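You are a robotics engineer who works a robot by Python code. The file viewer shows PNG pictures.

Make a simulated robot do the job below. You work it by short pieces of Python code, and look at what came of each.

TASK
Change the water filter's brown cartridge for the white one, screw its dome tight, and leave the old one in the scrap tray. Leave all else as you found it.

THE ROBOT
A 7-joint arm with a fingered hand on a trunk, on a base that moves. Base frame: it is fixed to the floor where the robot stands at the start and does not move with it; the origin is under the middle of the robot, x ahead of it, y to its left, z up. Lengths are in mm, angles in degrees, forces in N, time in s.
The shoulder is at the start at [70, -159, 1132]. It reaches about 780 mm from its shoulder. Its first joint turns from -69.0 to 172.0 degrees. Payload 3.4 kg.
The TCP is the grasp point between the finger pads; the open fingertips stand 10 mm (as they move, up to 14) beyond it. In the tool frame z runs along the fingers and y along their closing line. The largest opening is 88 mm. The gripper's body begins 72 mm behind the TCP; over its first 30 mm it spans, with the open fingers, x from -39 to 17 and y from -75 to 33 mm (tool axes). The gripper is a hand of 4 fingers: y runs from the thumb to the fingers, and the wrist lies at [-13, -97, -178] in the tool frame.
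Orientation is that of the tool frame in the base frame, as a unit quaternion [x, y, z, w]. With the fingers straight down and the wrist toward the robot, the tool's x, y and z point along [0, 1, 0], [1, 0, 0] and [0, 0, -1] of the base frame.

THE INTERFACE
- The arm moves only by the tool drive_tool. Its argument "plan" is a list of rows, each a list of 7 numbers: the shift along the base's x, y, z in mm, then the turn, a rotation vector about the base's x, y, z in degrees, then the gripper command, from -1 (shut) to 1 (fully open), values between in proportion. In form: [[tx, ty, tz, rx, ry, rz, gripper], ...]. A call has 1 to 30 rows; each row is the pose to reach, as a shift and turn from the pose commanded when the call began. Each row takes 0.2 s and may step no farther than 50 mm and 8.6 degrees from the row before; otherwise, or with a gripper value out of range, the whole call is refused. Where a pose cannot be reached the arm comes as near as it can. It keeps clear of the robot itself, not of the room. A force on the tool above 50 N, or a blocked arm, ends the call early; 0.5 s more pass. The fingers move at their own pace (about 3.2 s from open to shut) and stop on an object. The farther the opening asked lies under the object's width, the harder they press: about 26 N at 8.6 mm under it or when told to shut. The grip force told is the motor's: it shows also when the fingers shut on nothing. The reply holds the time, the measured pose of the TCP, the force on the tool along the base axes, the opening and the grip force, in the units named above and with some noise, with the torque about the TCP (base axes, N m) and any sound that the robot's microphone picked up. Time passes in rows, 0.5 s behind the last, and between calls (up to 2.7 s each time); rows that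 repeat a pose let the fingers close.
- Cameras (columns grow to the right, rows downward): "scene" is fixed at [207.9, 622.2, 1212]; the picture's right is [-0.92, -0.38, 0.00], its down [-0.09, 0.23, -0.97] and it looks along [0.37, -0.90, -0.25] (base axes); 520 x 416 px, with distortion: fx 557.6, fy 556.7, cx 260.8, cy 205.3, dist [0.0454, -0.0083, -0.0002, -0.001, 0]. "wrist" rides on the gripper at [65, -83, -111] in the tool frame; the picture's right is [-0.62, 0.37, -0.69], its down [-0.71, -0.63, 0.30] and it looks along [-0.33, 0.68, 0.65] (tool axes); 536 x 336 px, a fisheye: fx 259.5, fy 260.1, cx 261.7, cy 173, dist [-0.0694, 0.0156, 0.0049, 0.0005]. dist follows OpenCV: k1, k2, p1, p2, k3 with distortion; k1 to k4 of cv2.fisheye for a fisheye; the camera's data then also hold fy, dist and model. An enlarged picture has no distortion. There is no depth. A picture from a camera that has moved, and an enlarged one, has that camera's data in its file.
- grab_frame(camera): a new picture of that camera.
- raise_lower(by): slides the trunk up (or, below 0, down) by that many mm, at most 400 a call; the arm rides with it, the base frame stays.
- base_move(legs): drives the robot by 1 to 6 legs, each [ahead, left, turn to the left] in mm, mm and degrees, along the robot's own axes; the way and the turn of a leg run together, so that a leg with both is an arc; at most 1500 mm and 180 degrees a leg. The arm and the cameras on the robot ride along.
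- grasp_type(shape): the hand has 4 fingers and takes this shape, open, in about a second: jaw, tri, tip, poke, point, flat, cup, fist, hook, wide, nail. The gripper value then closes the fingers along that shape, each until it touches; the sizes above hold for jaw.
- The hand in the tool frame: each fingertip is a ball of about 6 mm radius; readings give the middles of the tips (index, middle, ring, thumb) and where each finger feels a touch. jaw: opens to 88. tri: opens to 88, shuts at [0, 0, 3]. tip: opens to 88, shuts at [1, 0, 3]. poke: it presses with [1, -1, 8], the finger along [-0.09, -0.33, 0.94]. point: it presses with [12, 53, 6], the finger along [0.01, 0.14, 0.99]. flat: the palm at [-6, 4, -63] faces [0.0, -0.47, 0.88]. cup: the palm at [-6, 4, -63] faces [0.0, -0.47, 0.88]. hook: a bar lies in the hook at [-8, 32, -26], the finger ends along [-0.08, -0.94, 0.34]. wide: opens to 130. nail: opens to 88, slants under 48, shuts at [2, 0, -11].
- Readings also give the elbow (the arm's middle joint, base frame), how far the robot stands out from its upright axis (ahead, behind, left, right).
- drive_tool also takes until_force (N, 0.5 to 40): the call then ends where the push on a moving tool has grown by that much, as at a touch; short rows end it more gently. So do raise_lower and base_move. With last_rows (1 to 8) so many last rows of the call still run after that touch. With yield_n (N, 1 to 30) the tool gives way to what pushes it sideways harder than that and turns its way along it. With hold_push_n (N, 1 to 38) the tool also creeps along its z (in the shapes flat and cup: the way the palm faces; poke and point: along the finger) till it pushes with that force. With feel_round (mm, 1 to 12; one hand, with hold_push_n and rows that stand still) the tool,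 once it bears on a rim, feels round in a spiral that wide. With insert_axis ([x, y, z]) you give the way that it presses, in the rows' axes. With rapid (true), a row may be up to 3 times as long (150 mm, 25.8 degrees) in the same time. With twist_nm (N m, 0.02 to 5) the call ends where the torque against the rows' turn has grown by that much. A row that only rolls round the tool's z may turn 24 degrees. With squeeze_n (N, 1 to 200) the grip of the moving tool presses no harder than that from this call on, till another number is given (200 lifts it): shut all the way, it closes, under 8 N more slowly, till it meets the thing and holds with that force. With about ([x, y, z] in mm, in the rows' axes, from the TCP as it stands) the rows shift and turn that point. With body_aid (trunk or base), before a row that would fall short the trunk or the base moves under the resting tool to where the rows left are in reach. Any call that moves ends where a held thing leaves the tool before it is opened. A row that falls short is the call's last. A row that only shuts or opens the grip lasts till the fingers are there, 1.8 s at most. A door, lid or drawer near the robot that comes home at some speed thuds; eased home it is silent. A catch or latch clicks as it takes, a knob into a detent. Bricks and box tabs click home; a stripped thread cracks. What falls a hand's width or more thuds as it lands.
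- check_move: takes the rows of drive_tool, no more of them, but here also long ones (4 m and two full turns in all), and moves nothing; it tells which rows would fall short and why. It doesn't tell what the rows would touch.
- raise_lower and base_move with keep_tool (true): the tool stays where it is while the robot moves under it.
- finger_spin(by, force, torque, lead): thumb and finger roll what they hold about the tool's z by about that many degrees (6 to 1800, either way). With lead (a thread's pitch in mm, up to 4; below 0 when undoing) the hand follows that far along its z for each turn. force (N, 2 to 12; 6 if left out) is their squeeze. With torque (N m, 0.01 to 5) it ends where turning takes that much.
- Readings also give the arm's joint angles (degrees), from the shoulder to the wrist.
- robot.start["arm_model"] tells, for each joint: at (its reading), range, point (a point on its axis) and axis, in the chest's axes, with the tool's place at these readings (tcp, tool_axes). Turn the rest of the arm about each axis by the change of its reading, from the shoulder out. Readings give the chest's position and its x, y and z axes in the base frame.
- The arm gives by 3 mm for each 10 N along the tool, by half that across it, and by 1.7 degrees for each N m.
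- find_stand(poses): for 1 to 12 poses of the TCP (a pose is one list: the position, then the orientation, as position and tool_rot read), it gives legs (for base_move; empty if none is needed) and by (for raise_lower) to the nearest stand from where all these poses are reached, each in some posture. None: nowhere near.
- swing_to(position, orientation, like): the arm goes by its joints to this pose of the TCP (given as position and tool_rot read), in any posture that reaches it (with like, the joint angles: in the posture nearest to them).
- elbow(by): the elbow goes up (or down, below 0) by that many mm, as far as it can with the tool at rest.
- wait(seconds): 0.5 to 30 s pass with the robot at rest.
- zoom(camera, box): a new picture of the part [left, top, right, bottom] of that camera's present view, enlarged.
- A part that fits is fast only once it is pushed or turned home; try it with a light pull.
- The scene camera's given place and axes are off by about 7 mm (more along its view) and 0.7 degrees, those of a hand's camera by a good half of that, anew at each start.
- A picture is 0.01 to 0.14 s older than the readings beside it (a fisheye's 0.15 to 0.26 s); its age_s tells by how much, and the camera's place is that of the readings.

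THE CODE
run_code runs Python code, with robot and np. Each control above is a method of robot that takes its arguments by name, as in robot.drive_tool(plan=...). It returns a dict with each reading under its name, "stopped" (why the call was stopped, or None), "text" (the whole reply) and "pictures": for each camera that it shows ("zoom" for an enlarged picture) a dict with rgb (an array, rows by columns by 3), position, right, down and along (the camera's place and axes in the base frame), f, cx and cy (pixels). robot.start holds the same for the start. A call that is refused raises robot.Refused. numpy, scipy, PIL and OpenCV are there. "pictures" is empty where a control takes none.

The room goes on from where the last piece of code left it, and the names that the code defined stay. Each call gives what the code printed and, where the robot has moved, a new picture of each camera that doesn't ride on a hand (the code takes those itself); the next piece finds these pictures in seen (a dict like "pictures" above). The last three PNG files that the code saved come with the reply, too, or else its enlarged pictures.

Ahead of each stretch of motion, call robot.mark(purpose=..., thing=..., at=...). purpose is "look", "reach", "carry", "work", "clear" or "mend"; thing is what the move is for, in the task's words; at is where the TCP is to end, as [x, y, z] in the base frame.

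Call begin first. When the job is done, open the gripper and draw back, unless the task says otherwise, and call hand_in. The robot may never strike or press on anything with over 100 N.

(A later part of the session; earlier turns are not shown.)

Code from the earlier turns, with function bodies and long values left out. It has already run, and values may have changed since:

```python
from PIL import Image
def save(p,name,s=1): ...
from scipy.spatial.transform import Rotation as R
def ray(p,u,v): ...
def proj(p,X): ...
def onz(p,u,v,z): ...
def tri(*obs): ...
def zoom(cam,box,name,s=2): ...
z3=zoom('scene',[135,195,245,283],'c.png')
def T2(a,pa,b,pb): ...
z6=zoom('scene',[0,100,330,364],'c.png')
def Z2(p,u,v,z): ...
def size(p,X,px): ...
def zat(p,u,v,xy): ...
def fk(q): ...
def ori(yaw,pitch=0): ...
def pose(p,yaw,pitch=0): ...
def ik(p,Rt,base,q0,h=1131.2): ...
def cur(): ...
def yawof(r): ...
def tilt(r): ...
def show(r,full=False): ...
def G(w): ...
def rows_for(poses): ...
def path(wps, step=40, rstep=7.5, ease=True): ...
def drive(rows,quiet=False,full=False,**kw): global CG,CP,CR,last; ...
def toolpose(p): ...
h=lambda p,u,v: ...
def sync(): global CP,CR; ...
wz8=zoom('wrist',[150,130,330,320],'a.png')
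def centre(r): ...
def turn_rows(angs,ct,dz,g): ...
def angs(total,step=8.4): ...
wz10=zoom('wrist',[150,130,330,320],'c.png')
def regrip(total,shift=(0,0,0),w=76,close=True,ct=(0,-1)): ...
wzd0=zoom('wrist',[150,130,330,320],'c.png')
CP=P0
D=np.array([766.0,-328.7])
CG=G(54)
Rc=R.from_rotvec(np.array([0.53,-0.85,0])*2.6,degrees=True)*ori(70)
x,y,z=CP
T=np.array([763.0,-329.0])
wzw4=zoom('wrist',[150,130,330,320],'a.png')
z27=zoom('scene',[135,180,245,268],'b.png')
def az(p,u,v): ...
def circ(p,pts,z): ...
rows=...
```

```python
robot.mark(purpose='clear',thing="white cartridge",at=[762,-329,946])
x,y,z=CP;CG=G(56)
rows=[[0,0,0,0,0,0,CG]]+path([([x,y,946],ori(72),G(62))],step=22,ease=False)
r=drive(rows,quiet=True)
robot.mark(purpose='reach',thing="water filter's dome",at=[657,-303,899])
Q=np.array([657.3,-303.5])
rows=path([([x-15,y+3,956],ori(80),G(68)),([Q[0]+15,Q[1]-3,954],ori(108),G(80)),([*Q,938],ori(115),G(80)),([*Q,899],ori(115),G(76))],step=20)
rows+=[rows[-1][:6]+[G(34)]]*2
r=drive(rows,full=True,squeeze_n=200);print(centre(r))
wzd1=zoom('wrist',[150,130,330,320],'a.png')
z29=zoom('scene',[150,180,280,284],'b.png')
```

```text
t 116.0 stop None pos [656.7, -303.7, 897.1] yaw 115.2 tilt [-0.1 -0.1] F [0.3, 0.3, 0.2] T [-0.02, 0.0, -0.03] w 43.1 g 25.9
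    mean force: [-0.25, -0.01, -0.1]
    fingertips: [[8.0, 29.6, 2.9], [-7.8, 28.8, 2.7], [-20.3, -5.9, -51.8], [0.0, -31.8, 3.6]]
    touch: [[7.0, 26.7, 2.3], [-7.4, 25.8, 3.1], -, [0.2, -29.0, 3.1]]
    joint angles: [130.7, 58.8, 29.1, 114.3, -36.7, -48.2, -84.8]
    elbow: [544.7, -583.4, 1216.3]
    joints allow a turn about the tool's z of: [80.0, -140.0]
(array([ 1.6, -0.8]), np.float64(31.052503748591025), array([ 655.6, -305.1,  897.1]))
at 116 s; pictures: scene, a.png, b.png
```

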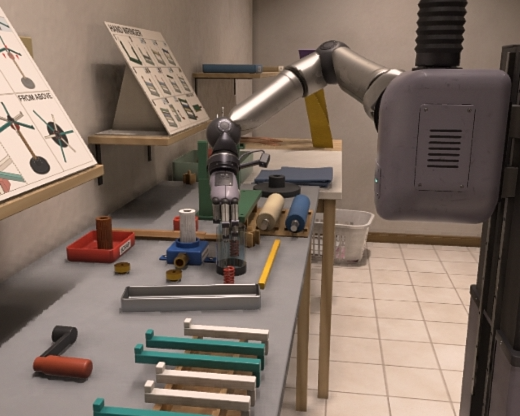

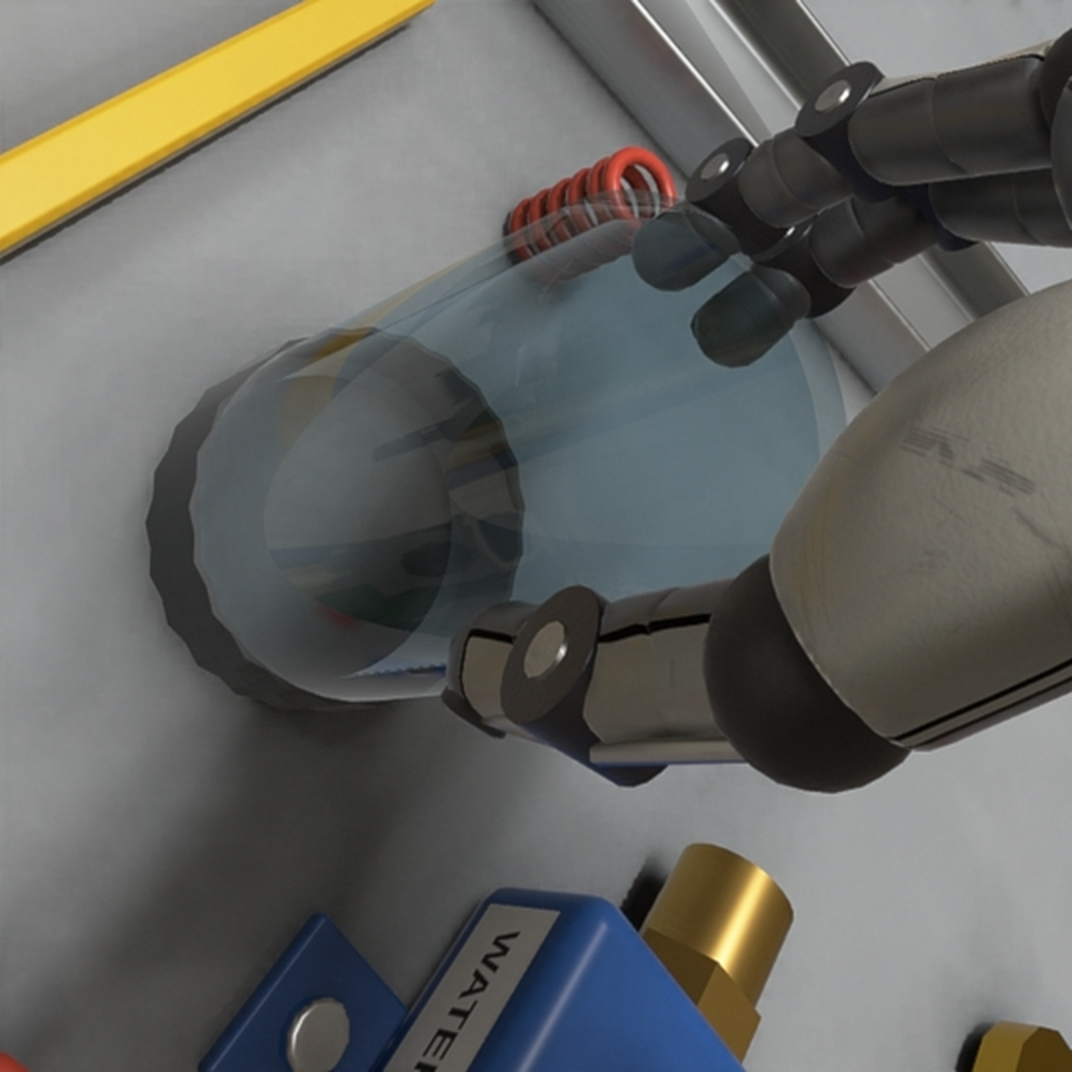

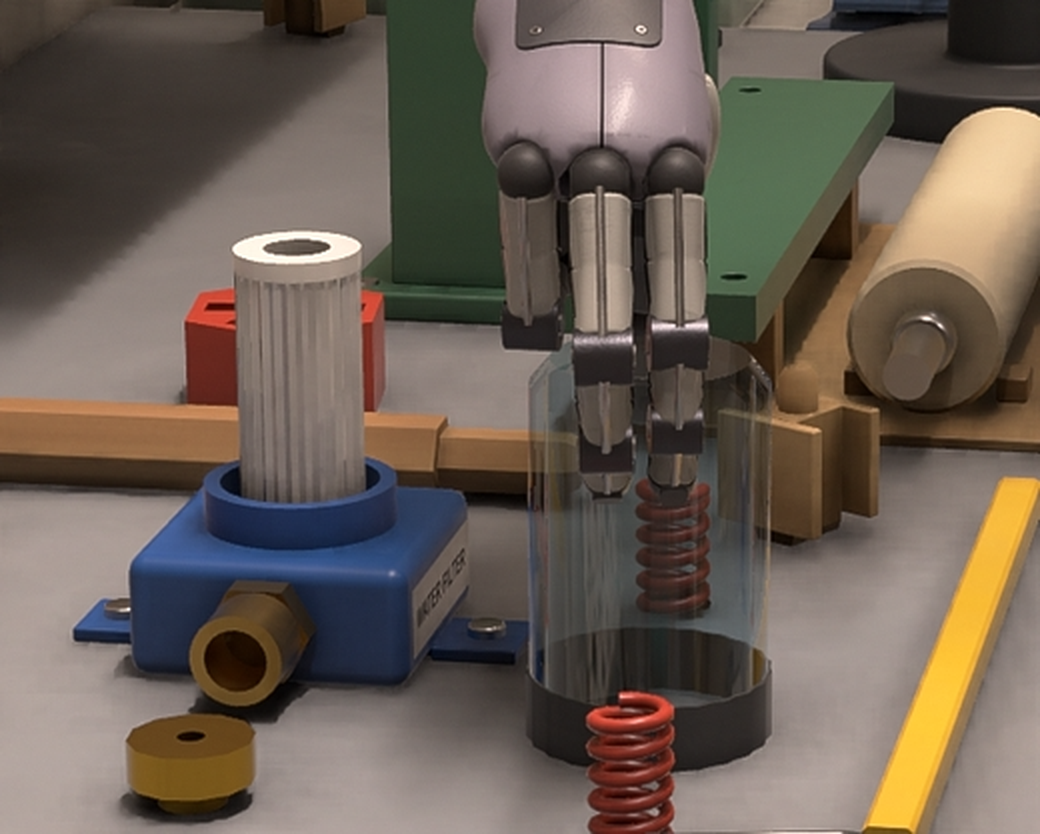

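```python
robot.mark(purpose='carry',thing="water filter's dome",at=[766,-329,939])
x,y,z=CP;T=np.array([766.2,-328.7])
rows=path([([x,y,940],ori(120),CG),([x+5,y-1,990],ori(132),CG),([x+28,y-6,1020],ori(143),CG),([T[0]-25,T[1]+6,1032],ori(163),CG),([T[0]-4,T[1]+1,1030],ori(169),CG),([*T,1020],ori(170),CG)],step=24)
l=rows[-1]
rows+=[l[:2]+[l[2]-dz]+l[3:] for dz in (6,14,26,40,54,64,70)]
print(len(rows),robot.check_move(plan=rows)['text'])
r=drive(rows,full=True)
wzd2=zoom('wrist',[150,130,330,320],'a.png')
z30=zoom('scene',[135,180,245,268],'b.png')
```

```text
18 every row is in reach
fingertips at the last pose, as now bent (base frame): [[735.0, -331.0, 946.0], [739.0, -315.0, 946.0], [775.0, -308.0, 1001.0], [797.0, -334.0, 946.0]]
t 120.2 stop None pos [766.3, -327.7, 947.0] yaw 170.3 tilt [-0.1 -0.4] F [1.0, 0.2, -0.3] T [0.02, 0.04, -0.01] w 42.6 g 26.1
    fingertips: [[8.0, 29.6, 2.9], [-7.8, 28.8, 2.7], [-20.4, -4.1, -54.3], [0.0, -31.8, 3.6]]
    touch: [[7.7, 27.3, 2.5], [-7.5, 25.7, 3.2], -, [0.5, -29.1, 3.1]]
    joint angles: [112.8, 33.2, 44.4, 65.8, -33.1, -98.6, -138.7]
    elbow: [617.9, -464.8, 1210.3]
    joints allow a turn about the tool's z of: [180.0, -50.0]
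at 120 s; pictures: scene, a.png, b.png
```

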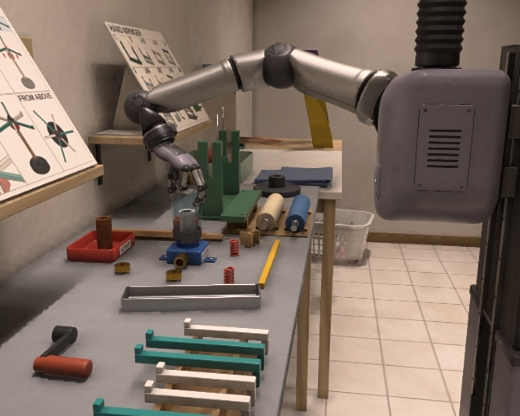

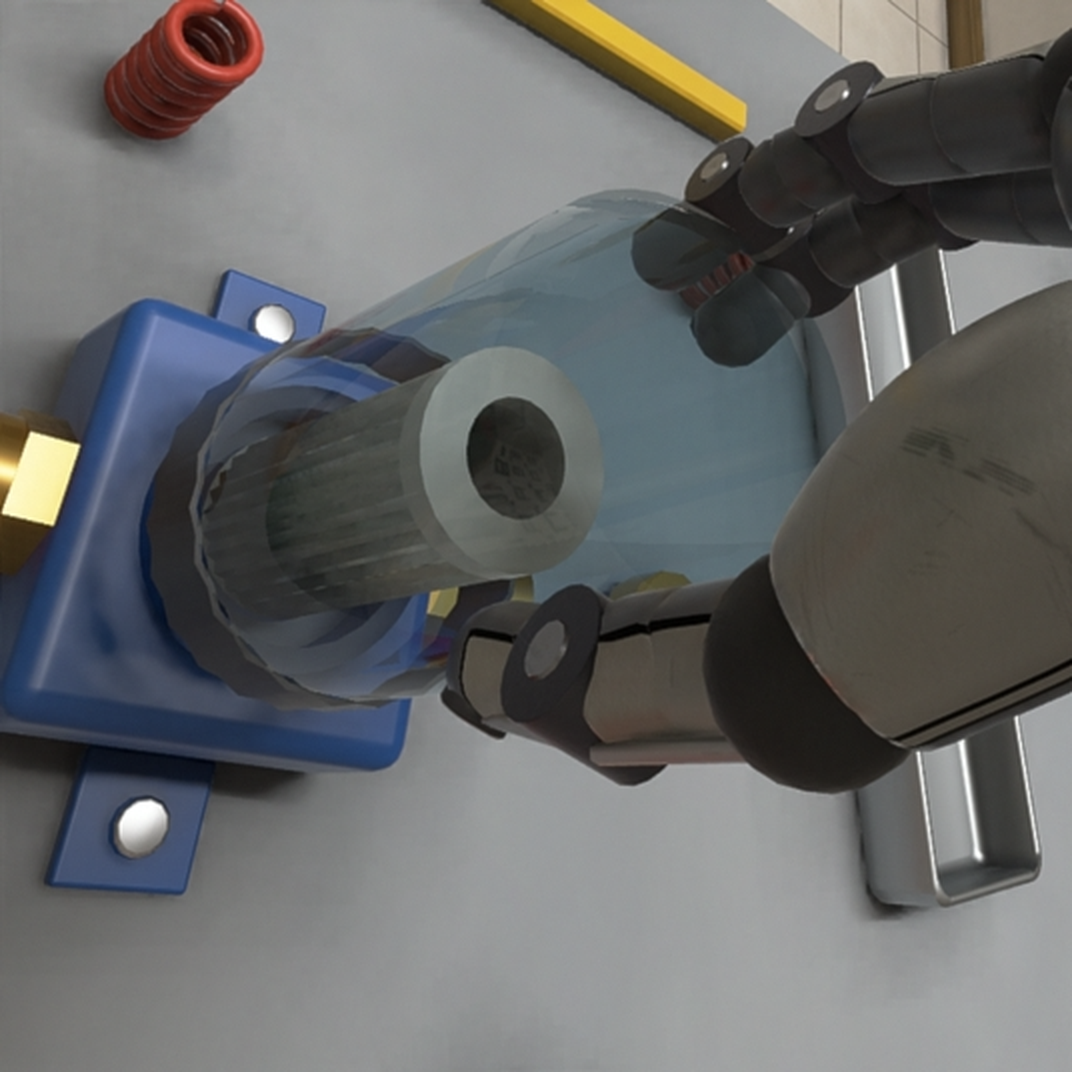

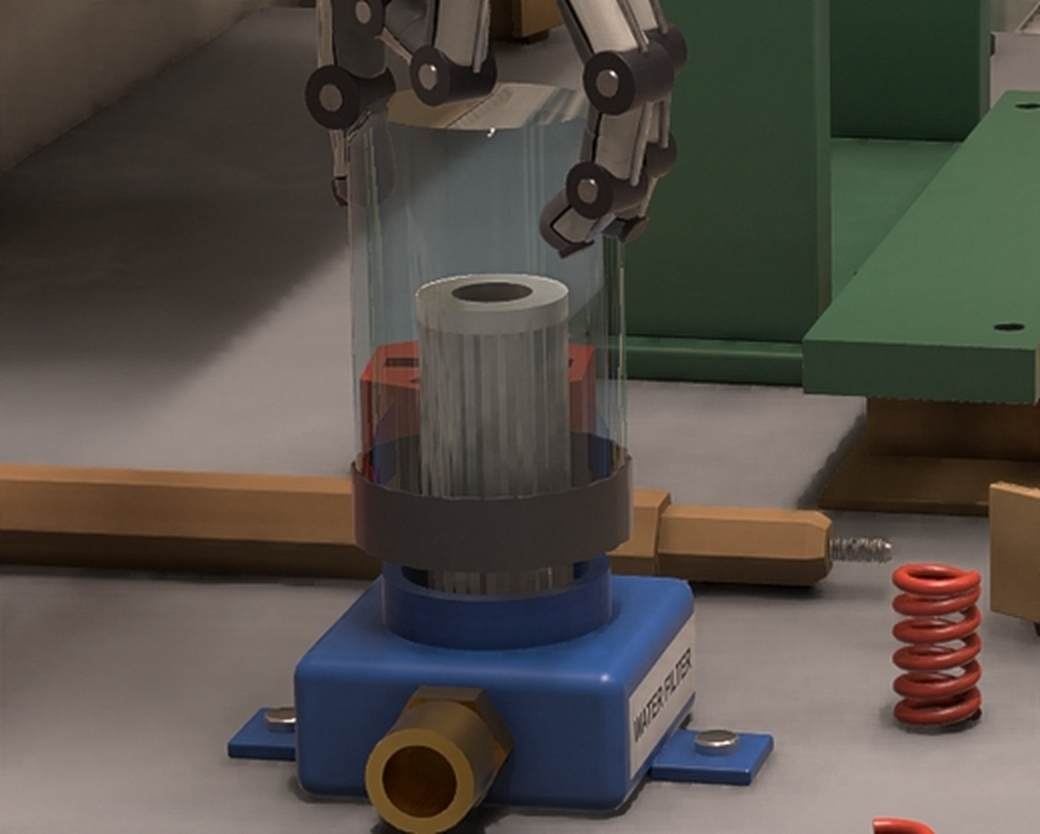

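```python
zc=zat(z30,492.5,531,D)[2];print('collar bottom z scene',zc)
def rel(p,s1,s2,pts,zc):
    # height of screws from their known spacing
    best=min(np.arange(815,835,.1),key=lambda z:abs(np.linalg.norm(Z2(p,*s1,z)-Z2(p,*s2,z))-97))
    m=(Z2(p,*s1,best)+Z2(p,*s2,best))/2
    c,rr=circ(p,pts,best+zc-824)
    print(round(best,1),m,c,rr,c-m[:2])
rel(wzd2,(274,322),(143,827),[(184,420),(157,470),(146,523),(151,578),(169,627),(198,667),(237,694),(281,707)],zc)
rel(wz10,(294,310),(164,851),[(171,430),(146,470),(133,525),(136,582),(151,632),(180,676),(218,708),(262,726)],851.3)
rel(wzd0,(287,315),(155,831),[(186,415),(158,462),(146,515),(150,572),(166,620),(195,660),(233,689),(277,703)],860.3)
rel(wz8,(274,298),(225,846),[(183,428),(156,475),(144,527),(147,583),(163,635),(191,676),(229,706),(273,721)],849.8)
```

```text
collar bottom z scene 869.2967605917672
826.2 [ 764.6 -328.2  826.2] [ 767.1 -329.4] 28.8 [ 2.5 -1.2]
824.3 [ 765.1 -326.5  824.3] [ 764.9 -325.7] 30.2 [-0.2  0.8]
824.6 [ 765.6 -328.1  824.6] [ 766.1 -329.1] 29.0 [ 0.6 -1.1]
824.5 [ 768.1 -331.3  824.5] [ 767.4 -331. ] 29.5 [-0.7  0.3]
at 120 s; pictures: none, as the robot has not moved
```

```python
rows=[[-0.8,0.4,-1.5,0,0,0,CG]]+[[-1.2,0.6,-z,0,0,0,CG] for z in np.arange(3,18.1,1.5)]
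r=drive([list(map(float,q)) for q in rows],full=True,until_force=4)
wzd3=zoom('wrist',[150,130,330,320],'a.png')
z31=zoom('scene',[145,195,232,265],'b.png')
```

```text
t 122.5 stop stopped in row 9: the force on the tool changed by as much as was asked; the commanded pose now lies on the row's line, as far along as the tool got pos [764.4, -327.2, 940.2] yaw 170.2 tilt [-0.  -0.5] F [0.0, 0.5, 0.3] T [0.01, 0.01, -0.02] w 42.7 g 25.7
    fingertips: [[8.0, 29.6, 2.9], [-7.8, 28.8, 2.7], [-20.4, -4.1, -54.3], [0.0, -31.8, 3.6]]
    touch: [[6.4, 26.9, 3.3], [-7.2, 26.1, 2.7], -, [-0.1, -29.8, 3.0]]
    joint angles: [111.2, 34.1, 46.3, 66.3, -34.9, -98.0, -138.0]
    elbow: [617.6, -470.4, 1205.5]
    joints allow a turn about the tool's z of: [180.0, -50.0]
    stopped in row 9: the force on the tool changed by as much as was asked; the commanded pose now lies on the row's line, as far along as the tool got
at 122 s; pictures: scene, a.png, b.png
```

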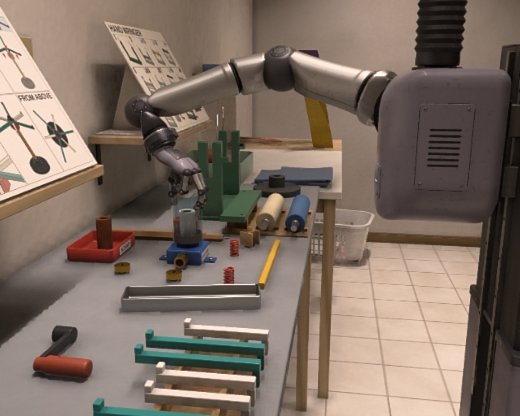

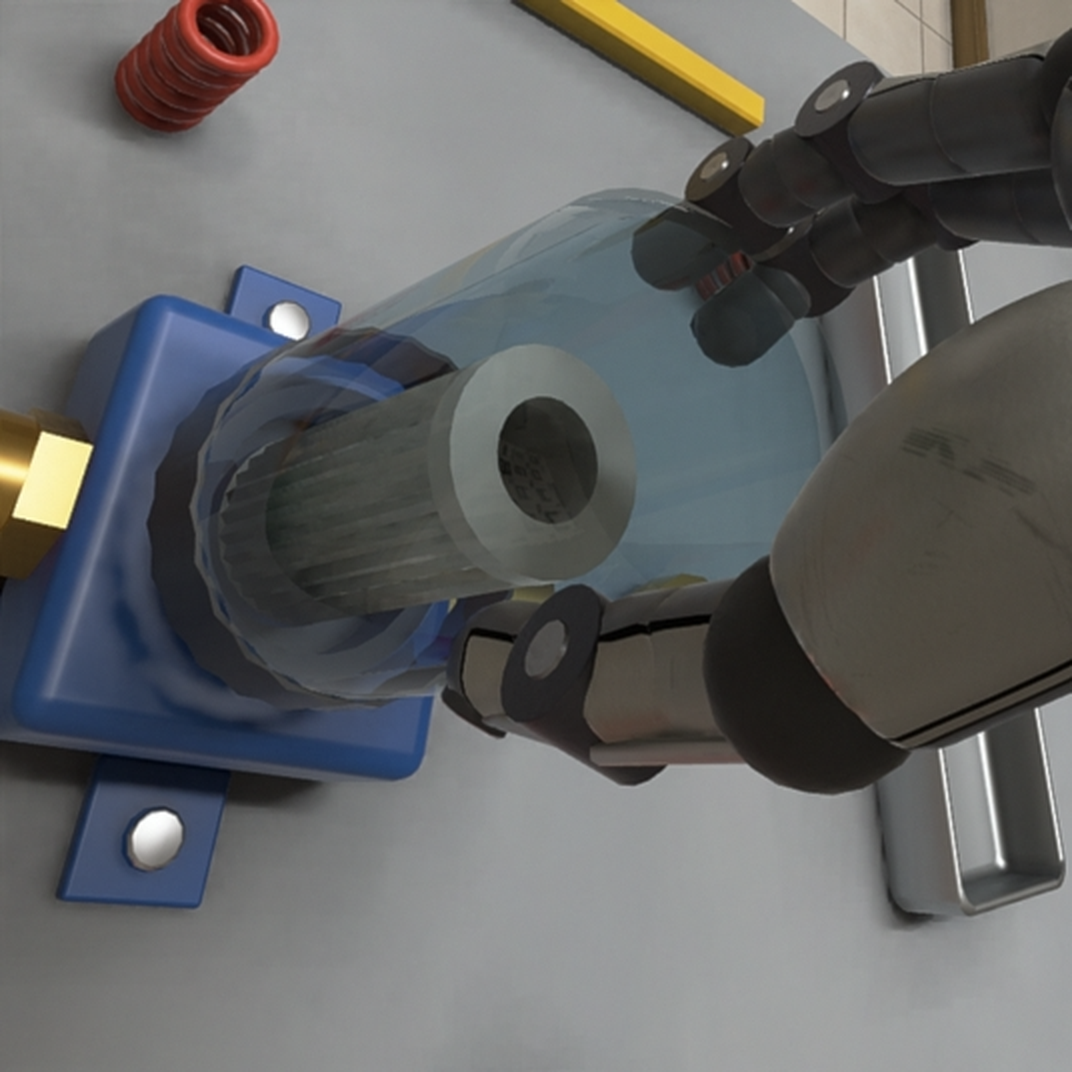

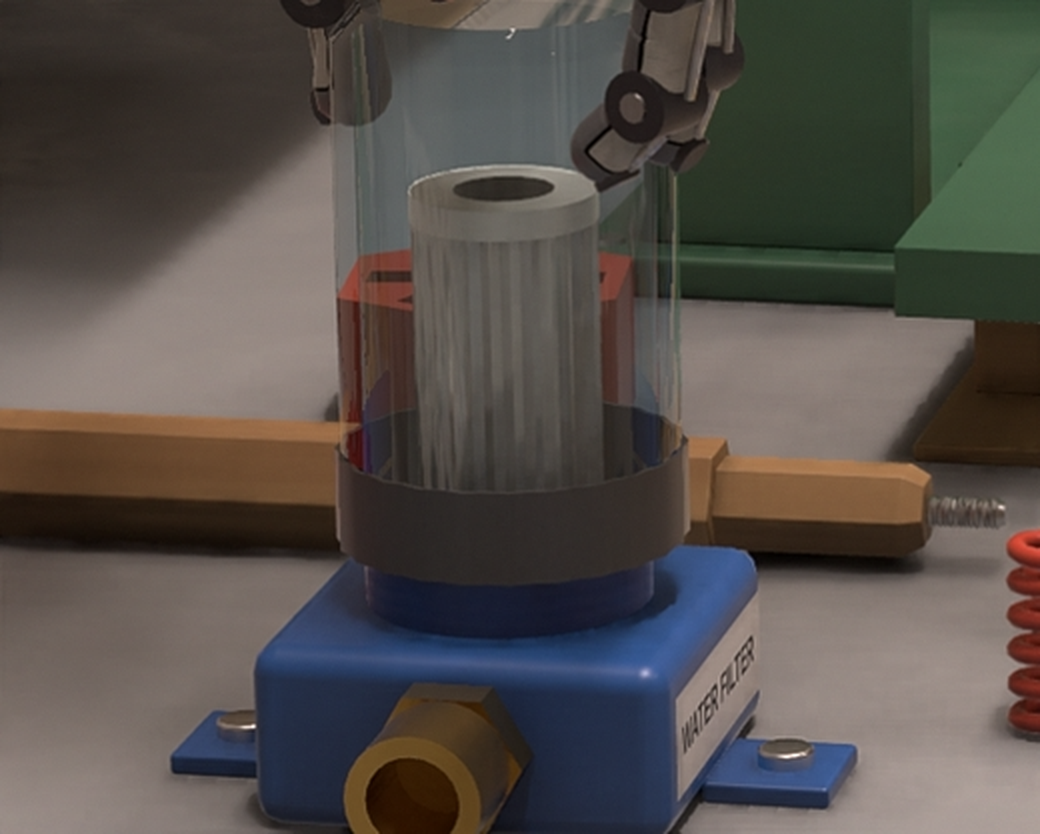

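```python
robot.mark(purpose='work',thing="water filter's dome",at=[766,-328,936])
a=angs(-190,7.5);rows=turn_rows(a,(0,-1.2),0,G(34))
for i,q in enumerate(rows):
    k=min(1,(i+1)/3);q[0]+=0.7*k;q[1]+=-0.2*k
r=drive(rows,full=True,hold_push_n=5,twist_nm=0.4);print(centre(r))
wzd4=zoom('wrist',[150,130,330,320],'a.png')
z32=zoom('scene',[145,195,232,265],'b.png')
```

```text
t 129.1 stop None pos [766.6, -330.4, 935.6] yaw -19.4 tilt [0.3 0.4] F [-1.9, -4.6, 3.0] T [0.01, 0.02, 0.06] w 42.4 g 24.9
    fingertips: [[6.4, 28.2, 3.5], [-7.6, 28.2, 2.6], [-20.4, -4.1, -54.3], [0.3, -32.7, 2.6]]
    touch: [[5.8, 26.6, 3.1], [-6.7, 26.1, 2.7], -, [-0.4, -29.9, 1.2]]
    joint angles: [147.9, -17.8, -9.4, 122.3, 44.7, 4.2, -4.4]
    elbow: [497.4, -274.3, 1347.1]
    out of reach, approached as far as the arm can: row 27 (row 27: the arm would meet the robot's body; short by 0.0 mm and 1.0 degrees)
    joints allow a turn about the tool's z of: [0.0, -240.0]
(array([-0.6, -1.9]), np.float64(30.858775701865753), array([ 764.7, -330.4,  935.6]))
at 129 s; pictures: scene, a.png, b.png
```

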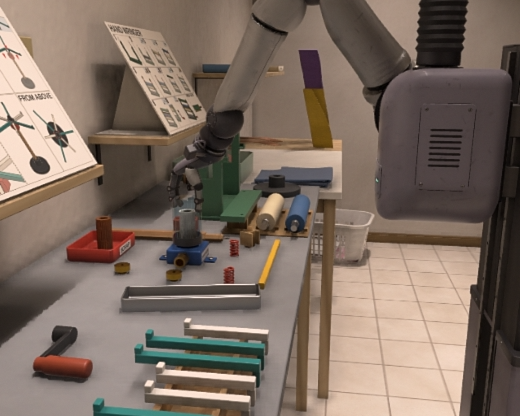

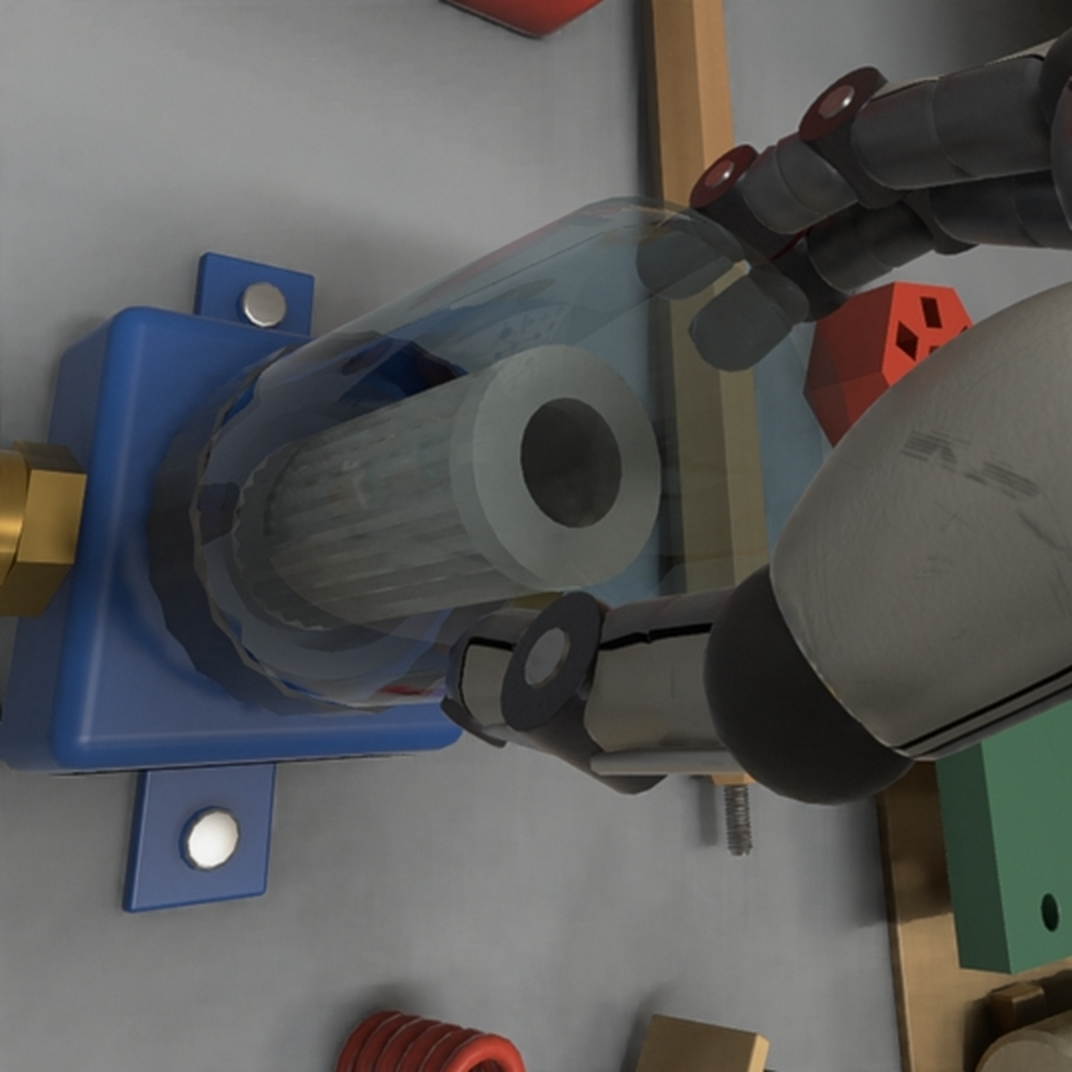

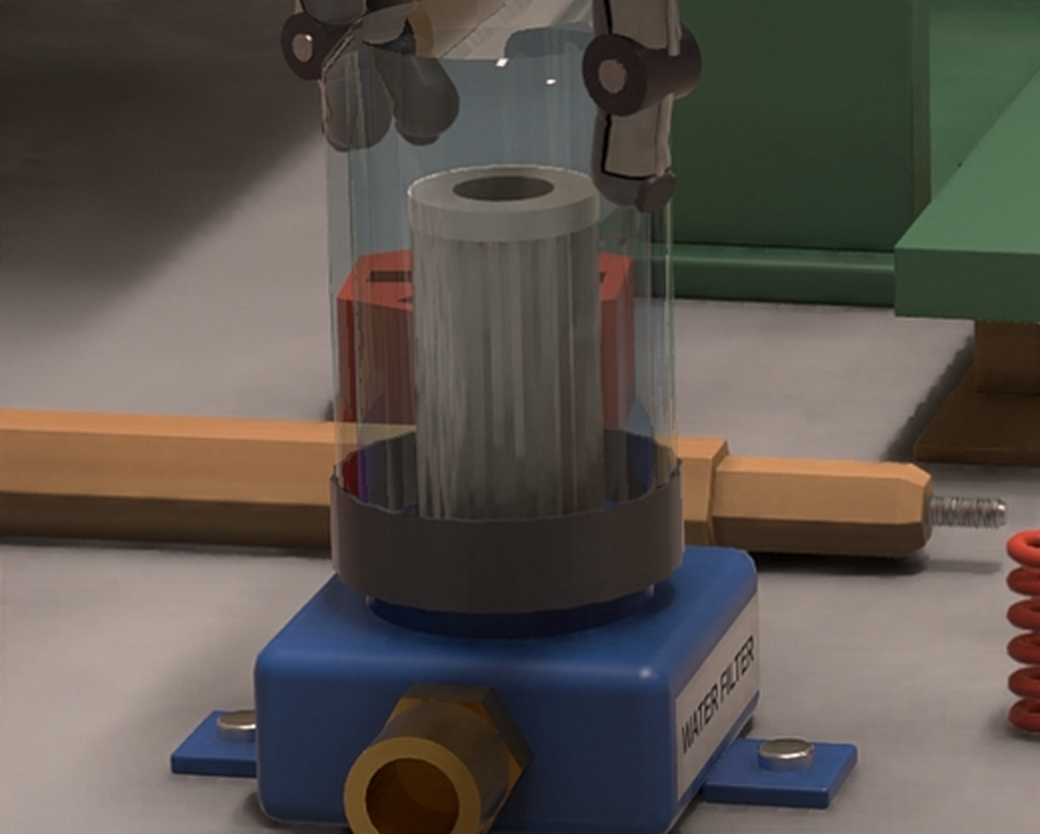

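```python
robot.mark(purpose='reach',thing="water filter's dome",at=[765,-329,935])
rows=regrip(190,(-0.3,0,-1),close=False)
print(robot.check_move(plan=rows)['text'])
r=drive(rows,full=True)
print(robot.check_move(plan=turn_rows(angs(-190),(0,-1.2),-1.6,G(34)))['text'])
```

```text
every row is in reach
fingertips at the last pose, as now bent (base frame): [[736.0, -330.0, 929.0], [739.0, -316.0, 929.0], [773.0, -308.0, 987.0], [798.0, -334.0, 930.0]]
t 133.7 stop None pos [765.8, -328.2, 931.1] yaw 170.8 tilt [-0.  -0.2] F [-0.1, 0.1, 0.6] T [-0.03, -0.02, -0.02] w 77.7 g 0.0
    fingertips: [[7.6, 44.0, 3.1], [-7.6, 43.9, 4.0], [-20.7, -5.4, -47.0], [-0.2, -45.7, 3.1]]
    joint angles: [112.9, 31.5, 39.7, 65.9, -30.5, -95.7, -141.7]
    elbow: [616.8, -459.7, 1209.8]
    joints allow a turn about the tool's z of: [180.0, -50.0]
every row is in reach
fingertips at the last pose, as now bent (base frame): [[812.0, -336.0, 927.0], [807.0, -350.0, 926.0], [755.0, -347.0, 977.0], [725.0, -314.0, 927.0]]
at 134 s; pictures: scene
```

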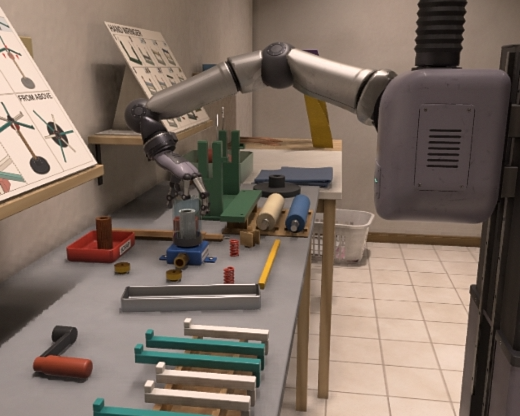

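```python
r=robot.elbow(by=-60);show(r,True)
robot.mark(purpose='work',thing="water filter's dome",at=[767,-329,931])
r=drive([[0,0,0,0,0,0,G(34)]],full=True);c=centre(r);print(c)
r=drive(turn_rows(angs(-190),(0,-0.8),-1.8,G(34)),full=True,twist_nm=0.5);print(centre(r))
z33=zoom('scene',[145,195,232,265],'b.png')
```

```text
t 135.0 stop None pos [765.7, -327.7, 931.6] yaw 170.8 tilt [-0.  -0.2] F [0.0, -0.5, -0.5] T [0.01, -0.03, 0.04] w 77.7 g 0.0
    fingertips: [[7.6, 44.0, 3.1], [-7.6, 43.9, 4.0], [-20.7, -5.4, -47.0], [-0.2, -45.7, 3.1]]
    joint angles: [97.7, 40.0, 71.5, 66.0, -51.6, -105.2, -130.6]
    elbow: [617.7, -488.0, 1158.0]
t 137.0 stop None pos [765.8, -328.1, 931.1] yaw 170.8 tilt [-0.1 -0.2] F [1.2, -1.3, 0.4] T [0.01, 0.03, 0.04] w 45.5 g 25.7
    mean force: [0.04, -0.66, 0.04]
    fingertips: [[7.4, 30.0, 4.3], [-7.4, 29.8, 3.8], [-20.7, -6.3, -53.7], [0.9, -32.2, 2.8]]
    touch: [[7.1, 28.1, 3.1], [-7.2, 26.4, 2.6], -, [0.1, -28.5, 3.1]]
    joint angles: [97.6, 39.9, 71.4, 65.9, -51.6, -105.2, -130.6]
    elbow: [620.5, -487.2, 1156.3]
    joints allow a turn about the tool's z of: [280.0, -50.0]
(array([ 0.4, -0.7]), np.float64(31.494210941026047), array([ 766.4, -328.6,  931.1]))
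t 142.3 stop None pos [765.8, -329.2, 929.3] yaw -19.2 tilt [0.3 0.6] F [0.7, -2.4, -0.1] T [-0.04, -0.07, 0.04] w 42.6 g 25.9
    fingertips: [[7.0, 30.0, 3.4], [-7.7, 29.7, 3.1], [-20.6, -4.0, -55.3], [-0.6, -31.9, 3.0]]
    touch: [[6.0, 27.4, 2.9], [-8.0, 27.6, 2.1], -, [-0.3, -29.4, 2.3]]
    joint angles: [111.2, 59.7, 60.7, 122.6, -124.6, -80.1, 102.3]
    elbow: [565.8, -576.9, 1182.7]
    joints allow a turn about the tool's z of: [90.0, -240.0]
(array([ 0.3, -0.6]), np.float64(31.321709437246774), array([ 765.3, -328.7,  929.3]))
at 142 s; pictures: scene, b.png
```

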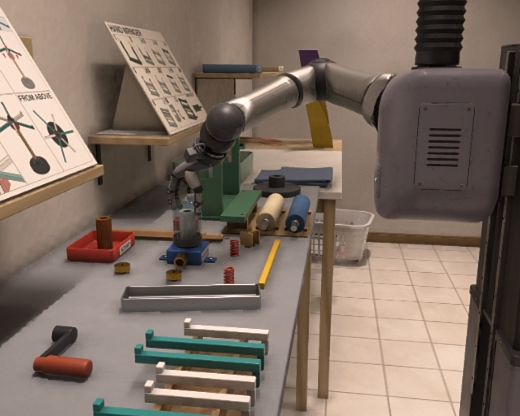

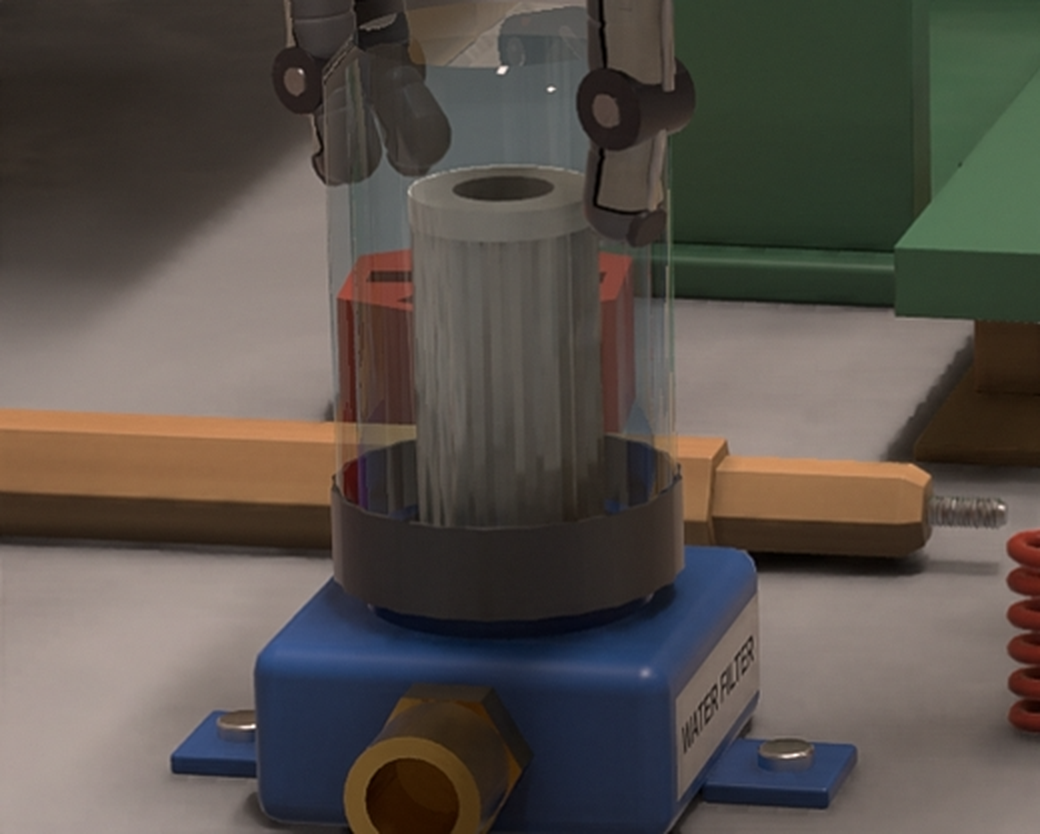

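```python
for k in range(3):
    robot.mark(purpose='reach',thing="water filter's dome",at=[765,-329,930])
    r=drive(regrip(190,(0,-0.1,1.0),ct=(0,-0.8)))
    if r['stopped']:break
    robot.mark(purpose='work',thing="water filter's dome",at=[767,-329,928])
    r=drive(turn_rows(angs(-190),(0,-0.8),-1.7,G(34)),full=True,twist_nm=0.5)
    if r['stopped'] or 'out of reach' in r['text'] or np.linalg.norm(r['ft_force'])>10:break
z34=zoom('scene',[145,195,232,265],'b.png')
```

```text
t 147.4 stop None pos [766.1, -329.0, 931.2] yaw 170.8 tilt [-0.1 -0.4] F [2.4, -0.2, 0.3] T [-0.04, -0.02, 0.07] w 43.6 g 26.0
    touch: [[5.2, 27.6, 2.9], [-7.1, 27.3, 2.7], -, [-0.5, -27.8, 1.8]]
    joints allow a turn about the tool's z of: [280.0, -50.0]
t 152.7 stop None pos [765.5, -328.5, 930.5] yaw -18.8 tilt [0.  0.6] F [-0.4, -0.9, 0.4] T [-0.05, -0.04, 0.03] w 42.6 g 25.3
    fingertips: [[7.3, 31.6, 3.0], [-7.7, 29.7, 3.1], [-21.7, -4.4, -54.7], [-1.9, -32.4, 1.8]]
    touch: [[6.0, 28.2, 3.6], [-8.5, 27.4, 3.3], -, [-1.1, -28.3, 1.3]]
    joint angles: [111.3, 59.6, 60.7, 122.4, -124.1, -79.9, 101.6]
    elbow: [565.0, -575.1, 1182.5]
    joints allow a turn about the tool's z of: [90.0, -240.0]
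t 158.0 stop None pos [765.1, -328.7, 931.1] yaw 170.8 tilt [ 0.  -0.4] F [0.8, 2.4, 0.3] T [0.04, 0.04, -0.08] w 45.2 g 25.9
    touch: [[7.4, 27.1, 3.4], [-5.6, 27.4, 3.7], -, [-0.1, -29.4, 2.1]]
    joints allow a turn about the tool's z of: [280.0, -50.0]
t 163.4 stop None pos [766.6, -330.2, 929.4] yaw -19.1 tilt [0.1 0.5] F [2.9, -2.6, -0.6] T [-0.02, -0.09, 0.06] w 43.4 g 26.5
    fingertips: [[6.2, 29.1, 3.6], [-8.0, 28.5, 3.0], [-21.3, -3.9, -55.0], [-0.7, -31.9, 2.7]]
    touch: [[7.1, 27.3, 4.2], [-7.8, 27.5, 3.6], -, [-0.1, -28.6, 1.9]]
    joint angles: [114.2, 58.8, 57.4, 122.5, -123.4, -78.6, 102.8]
    elbow: [564.4, -571.6, 1184.7]
    joints allow a turn about the tool's z of: [90.0, -240.0]
t 168.9 stop None pos [766.6, -328.4, 930.5] yaw 170.7 tilt [ 0.2 -0.4] F [2.6, -0.7, 0.3] T [0.0, -0.07, 0.01] w 44.6 g 25.7
    touch: [[5.6, 26.5, 2.3], [-6.6, 27.2, 2.5], -, [0.1, -29.8, 2.2]]
    joints allow a turn about the tool's z of: [280.0, -50.0]
t 174.9 stop None pos [767.5, -329.5, 927.6] yaw -19.2 tilt [-0.   0.3] F [-2.5, -1.0, 0.3] T [0.02, 0.06, 0.0] w 42.8 g 26.2
    fingertips: [[6.7, 30.2, 2.8], [-8.4, 30.4, 3.3], [-21.7, -4.2, -55.1], [-0.3, -31.9, 1.6]]
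    touch: [[6.1, 27.4, 3.2], [-8.8, 27.0, 2.6], -, [-1.1, -28.7, 1.8]]
    joint angles: [115.8, 57.6, 55.0, 122.0, -122.9, -77.7, 103.6]
    elbow: [566.9, -568.2, 1194.6]
    joints allow a turn about the tool's z of: [90.0, -240.0]
at 175 s; pictures: scene, b.png
```

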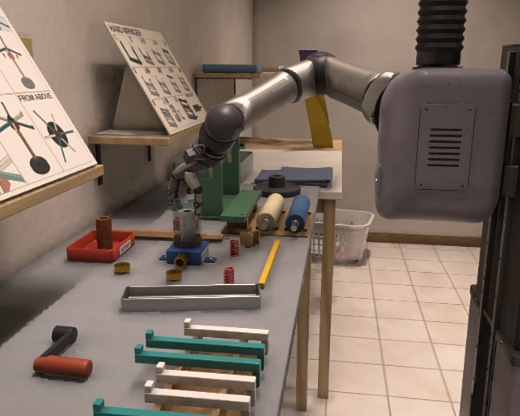

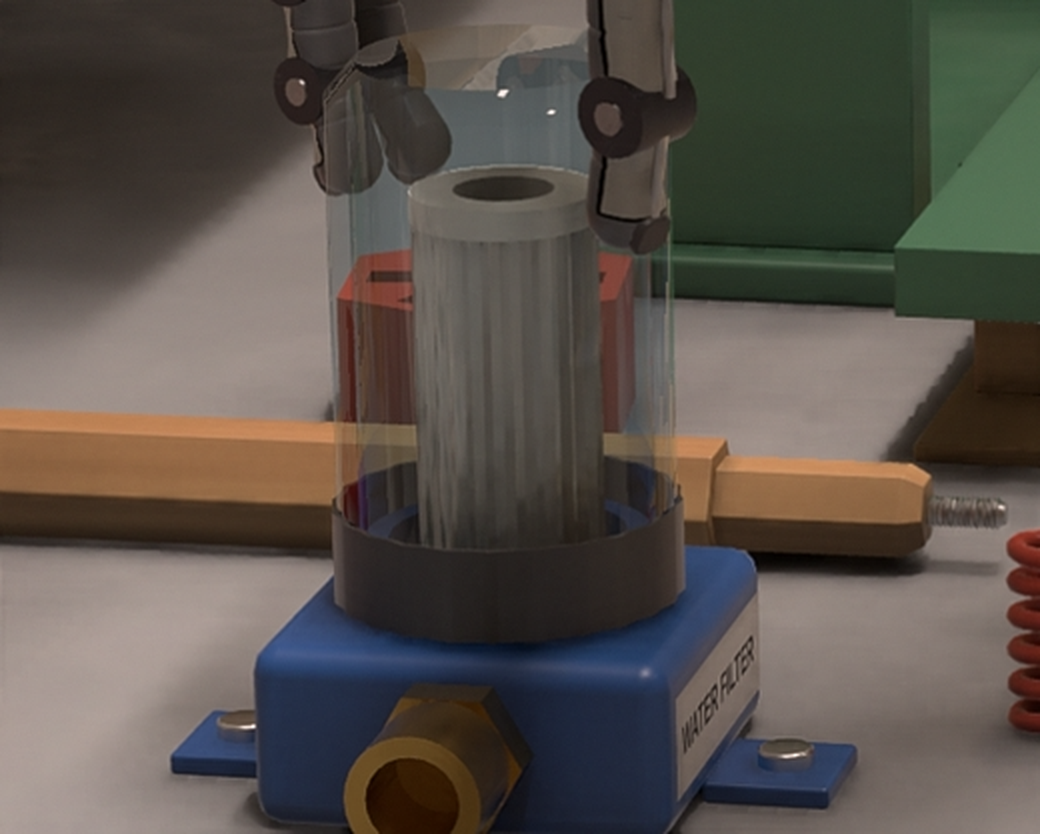

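```python
robot.mark(purpose='reach',thing="water filter's dome",at=[765,-329,928])
r=drive(regrip(190,(0,0,0.5),ct=(0,-0.8)))
robot.mark(purpose='work',thing="water filter's dome",at=[767,-329,927])
a=list(-np.cumsum([4]+[8.4]*11+[6,5]+[4]*16));print(a[-1])
r=drive(turn_rows(a,(0,-0.7),-1.5,G(30)),full=True,twist_nm=0.8)
z35=zoom('scene',[135,195,245,283],'b.png')
def hl(p):
    g=p['rgb'].astype(float).mean(2);out=[]
    for (u,v) in [(246,39),(265,46)]:
        s=g[v-4:v+5,u-5:u+6];s=np.clip(s-np.median(s)-35,0,None)
        if s.sum()>0:
            yy,xx=np.mgrid[v-4:v+5,u-5:u+6];out.append((round((s*xx).sum()/s.sum(),2),round((s*yy).sum()/s.sum(),2)))
    return out
def edge(p):
    g=p['rgb'].astype(float);b=(g[...,2]-g[...,0])[250:263,235:262].mean(1);return b
print(hl(z3),hl(z35));print(edge(z3),edge(z35))
```

```text
t 180.0 stop None pos [767.5, -329.2, 927.9] yaw 170.8 tilt [ 0.1 -0.2] F [2.7, 1.0, -0.4] T [-0.01, -0.02, 0.0] w 43.4 g 25.9
    touch: [[7.2, 28.0, 3.1], [-7.3, 27.3, 3.1], -, [0.3, -28.0, 3.4]]
    joints allow a turn about the tool's z of: [280.0, -50.0]
-171.40000000000003
t 185.9 stop stopped in row 26: the torque grew by the amount asked; the commanded pose is now the measured one pos [765.5, -325.6, 927.5] yaw 22.0 tilt [-0.1  0.6] F [-1.4, -1.9, 1.3] T [-0.01, 0.03, 0.9] w 40.6 g 26.1
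    fingertips: [[7.5, 29.8, 3.3], [-5.9, 30.2, 3.2], [-22.3, -2.7, -56.0], [-7.0, -31.1, 2.2]]
    touch: [[7.4, 26.5, 2.5], [-4.6, 28.8, 3.3], -, [-6.4, -27.1, 2.2]]
    joint angles: [121.5, 70.4, 48.9, 122.4, -117.9, -49.4, 55.7]
    elbow: [525.3, -611.2, 1178.3]
    joints allow a turn about the tool's z of: [130.0, -200.0]
    stopped in row 26: the torque grew by the amount asked; the commanded pose is now the measured one
[(np.float64(245.44), np.float64(38.73)), (np.float64(264.67), np.float64(46.13))] [(np.float64(245.38), np.float64(38.78)), (np.float64(264.68), np.float64(46.21))]
[-2.9 -3.1 -2.8 -2.3 -1.3  2.7 14.6 37.7 62.1 76.3 79.5 77.9 74.3] [-3.1 -2.7 -2.4 -2.1 -1.3  1.6 11.7 32.8 56.2 69.9 73.  71.8 68.9]
at 186 s; pictures: scene, b.png
```

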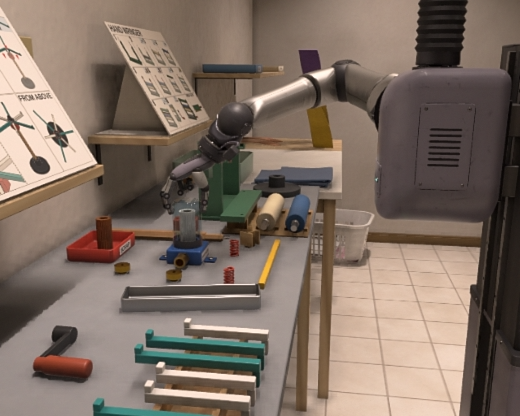

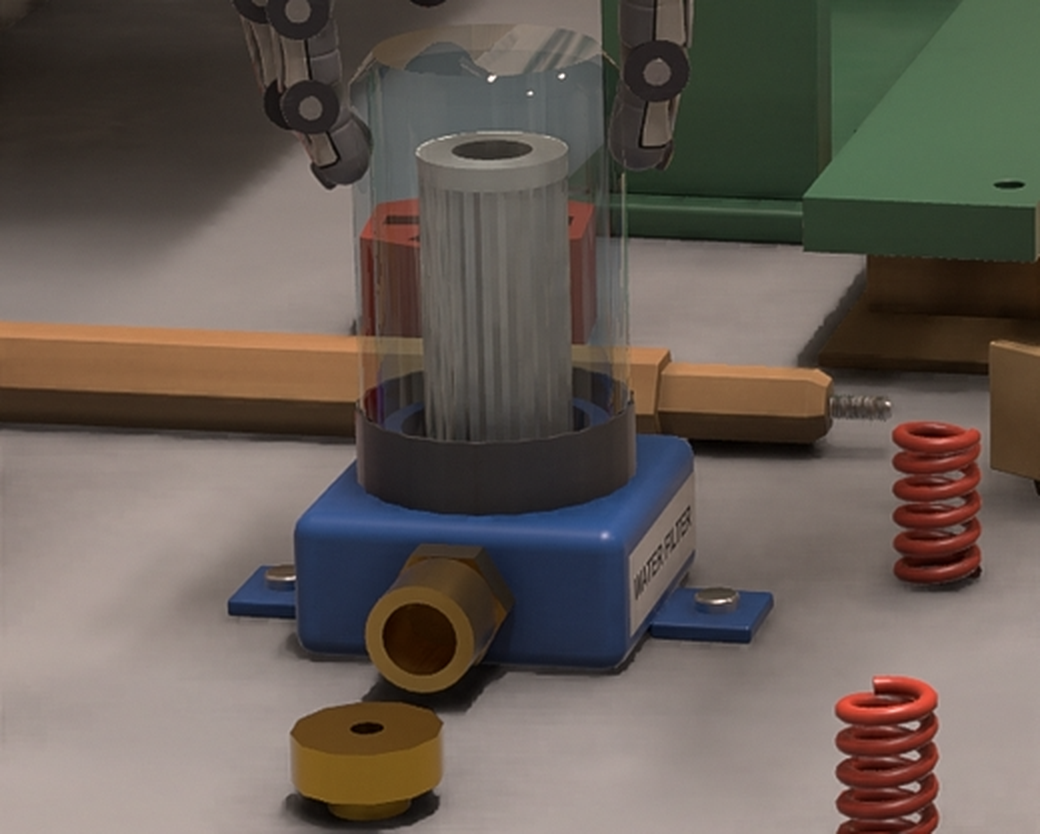

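```python
robot.mark(purpose='clear',thing="water filter's dome",at=[670,-380,1050])
x,y,z=CP;CG=G(78)
rows=[[0,0,0,0,0,0,CG]]+path([([x,y,975],ori(22),G(84)),([x-15,y-8,1005],ori(22),1),([670,-380,1050],ori(22),1)],step=28)
print(robot.check_move(plan=rows)['text'])
r=drive(rows,full=True)
z36=zoom('scene',[135,195,245,283],'a.png');print(hl(z3),hl(z36))
z37=zoom('scene',[0,100,330,364],'b.png')
d=np.abs(z37['rgb'].astype(float)-z6['rgb'].astype(float))
Image.fromarray(np.clip(d*3,0,255).astype(np.uint8)).resize((1040,834)).save('c.png')
```

```text
every row is in reach
fingertips at the last pose, as now bent (base frame): [[695.0, -363.0, 1046.0], [701.0, -376.0, 1046.0], [675.0, -403.0, 1105.0], [644.0, -399.0, 1047.0]]
t 189.0 stop None pos [669.1, -382.8, 1049.8] yaw 20.8 tilt [0.2 0.3] F [0.7, 0.0, -0.4] T [-0.05, -0.01, 0.02] w 80.8 g 0.0
    fingertips: [[6.3, 48.1, 2.9], [-7.9, 50.1, 2.5], [-21.4, -6.3, -47.1], [0.7, -50.1, 0.9]]
    joint angles: [145.3, 95.2, 59.6, 140.4, -97.9, -80.8, 41.2]
    elbow: [435.3, -660.1, 1124.7]
    joints allow a turn about the tool's z of: [220.0, -210.0]
[(np.float64(245.44), np.float64(38.73)), (np.float64(264.67), np.float64(46.13))] [(np.float64(245.47), np.float64(38.69)), (np.float64(264.68), np.float64(46.17))]
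at 191 s; pictures: scene, a.png, b.png, c.png
```

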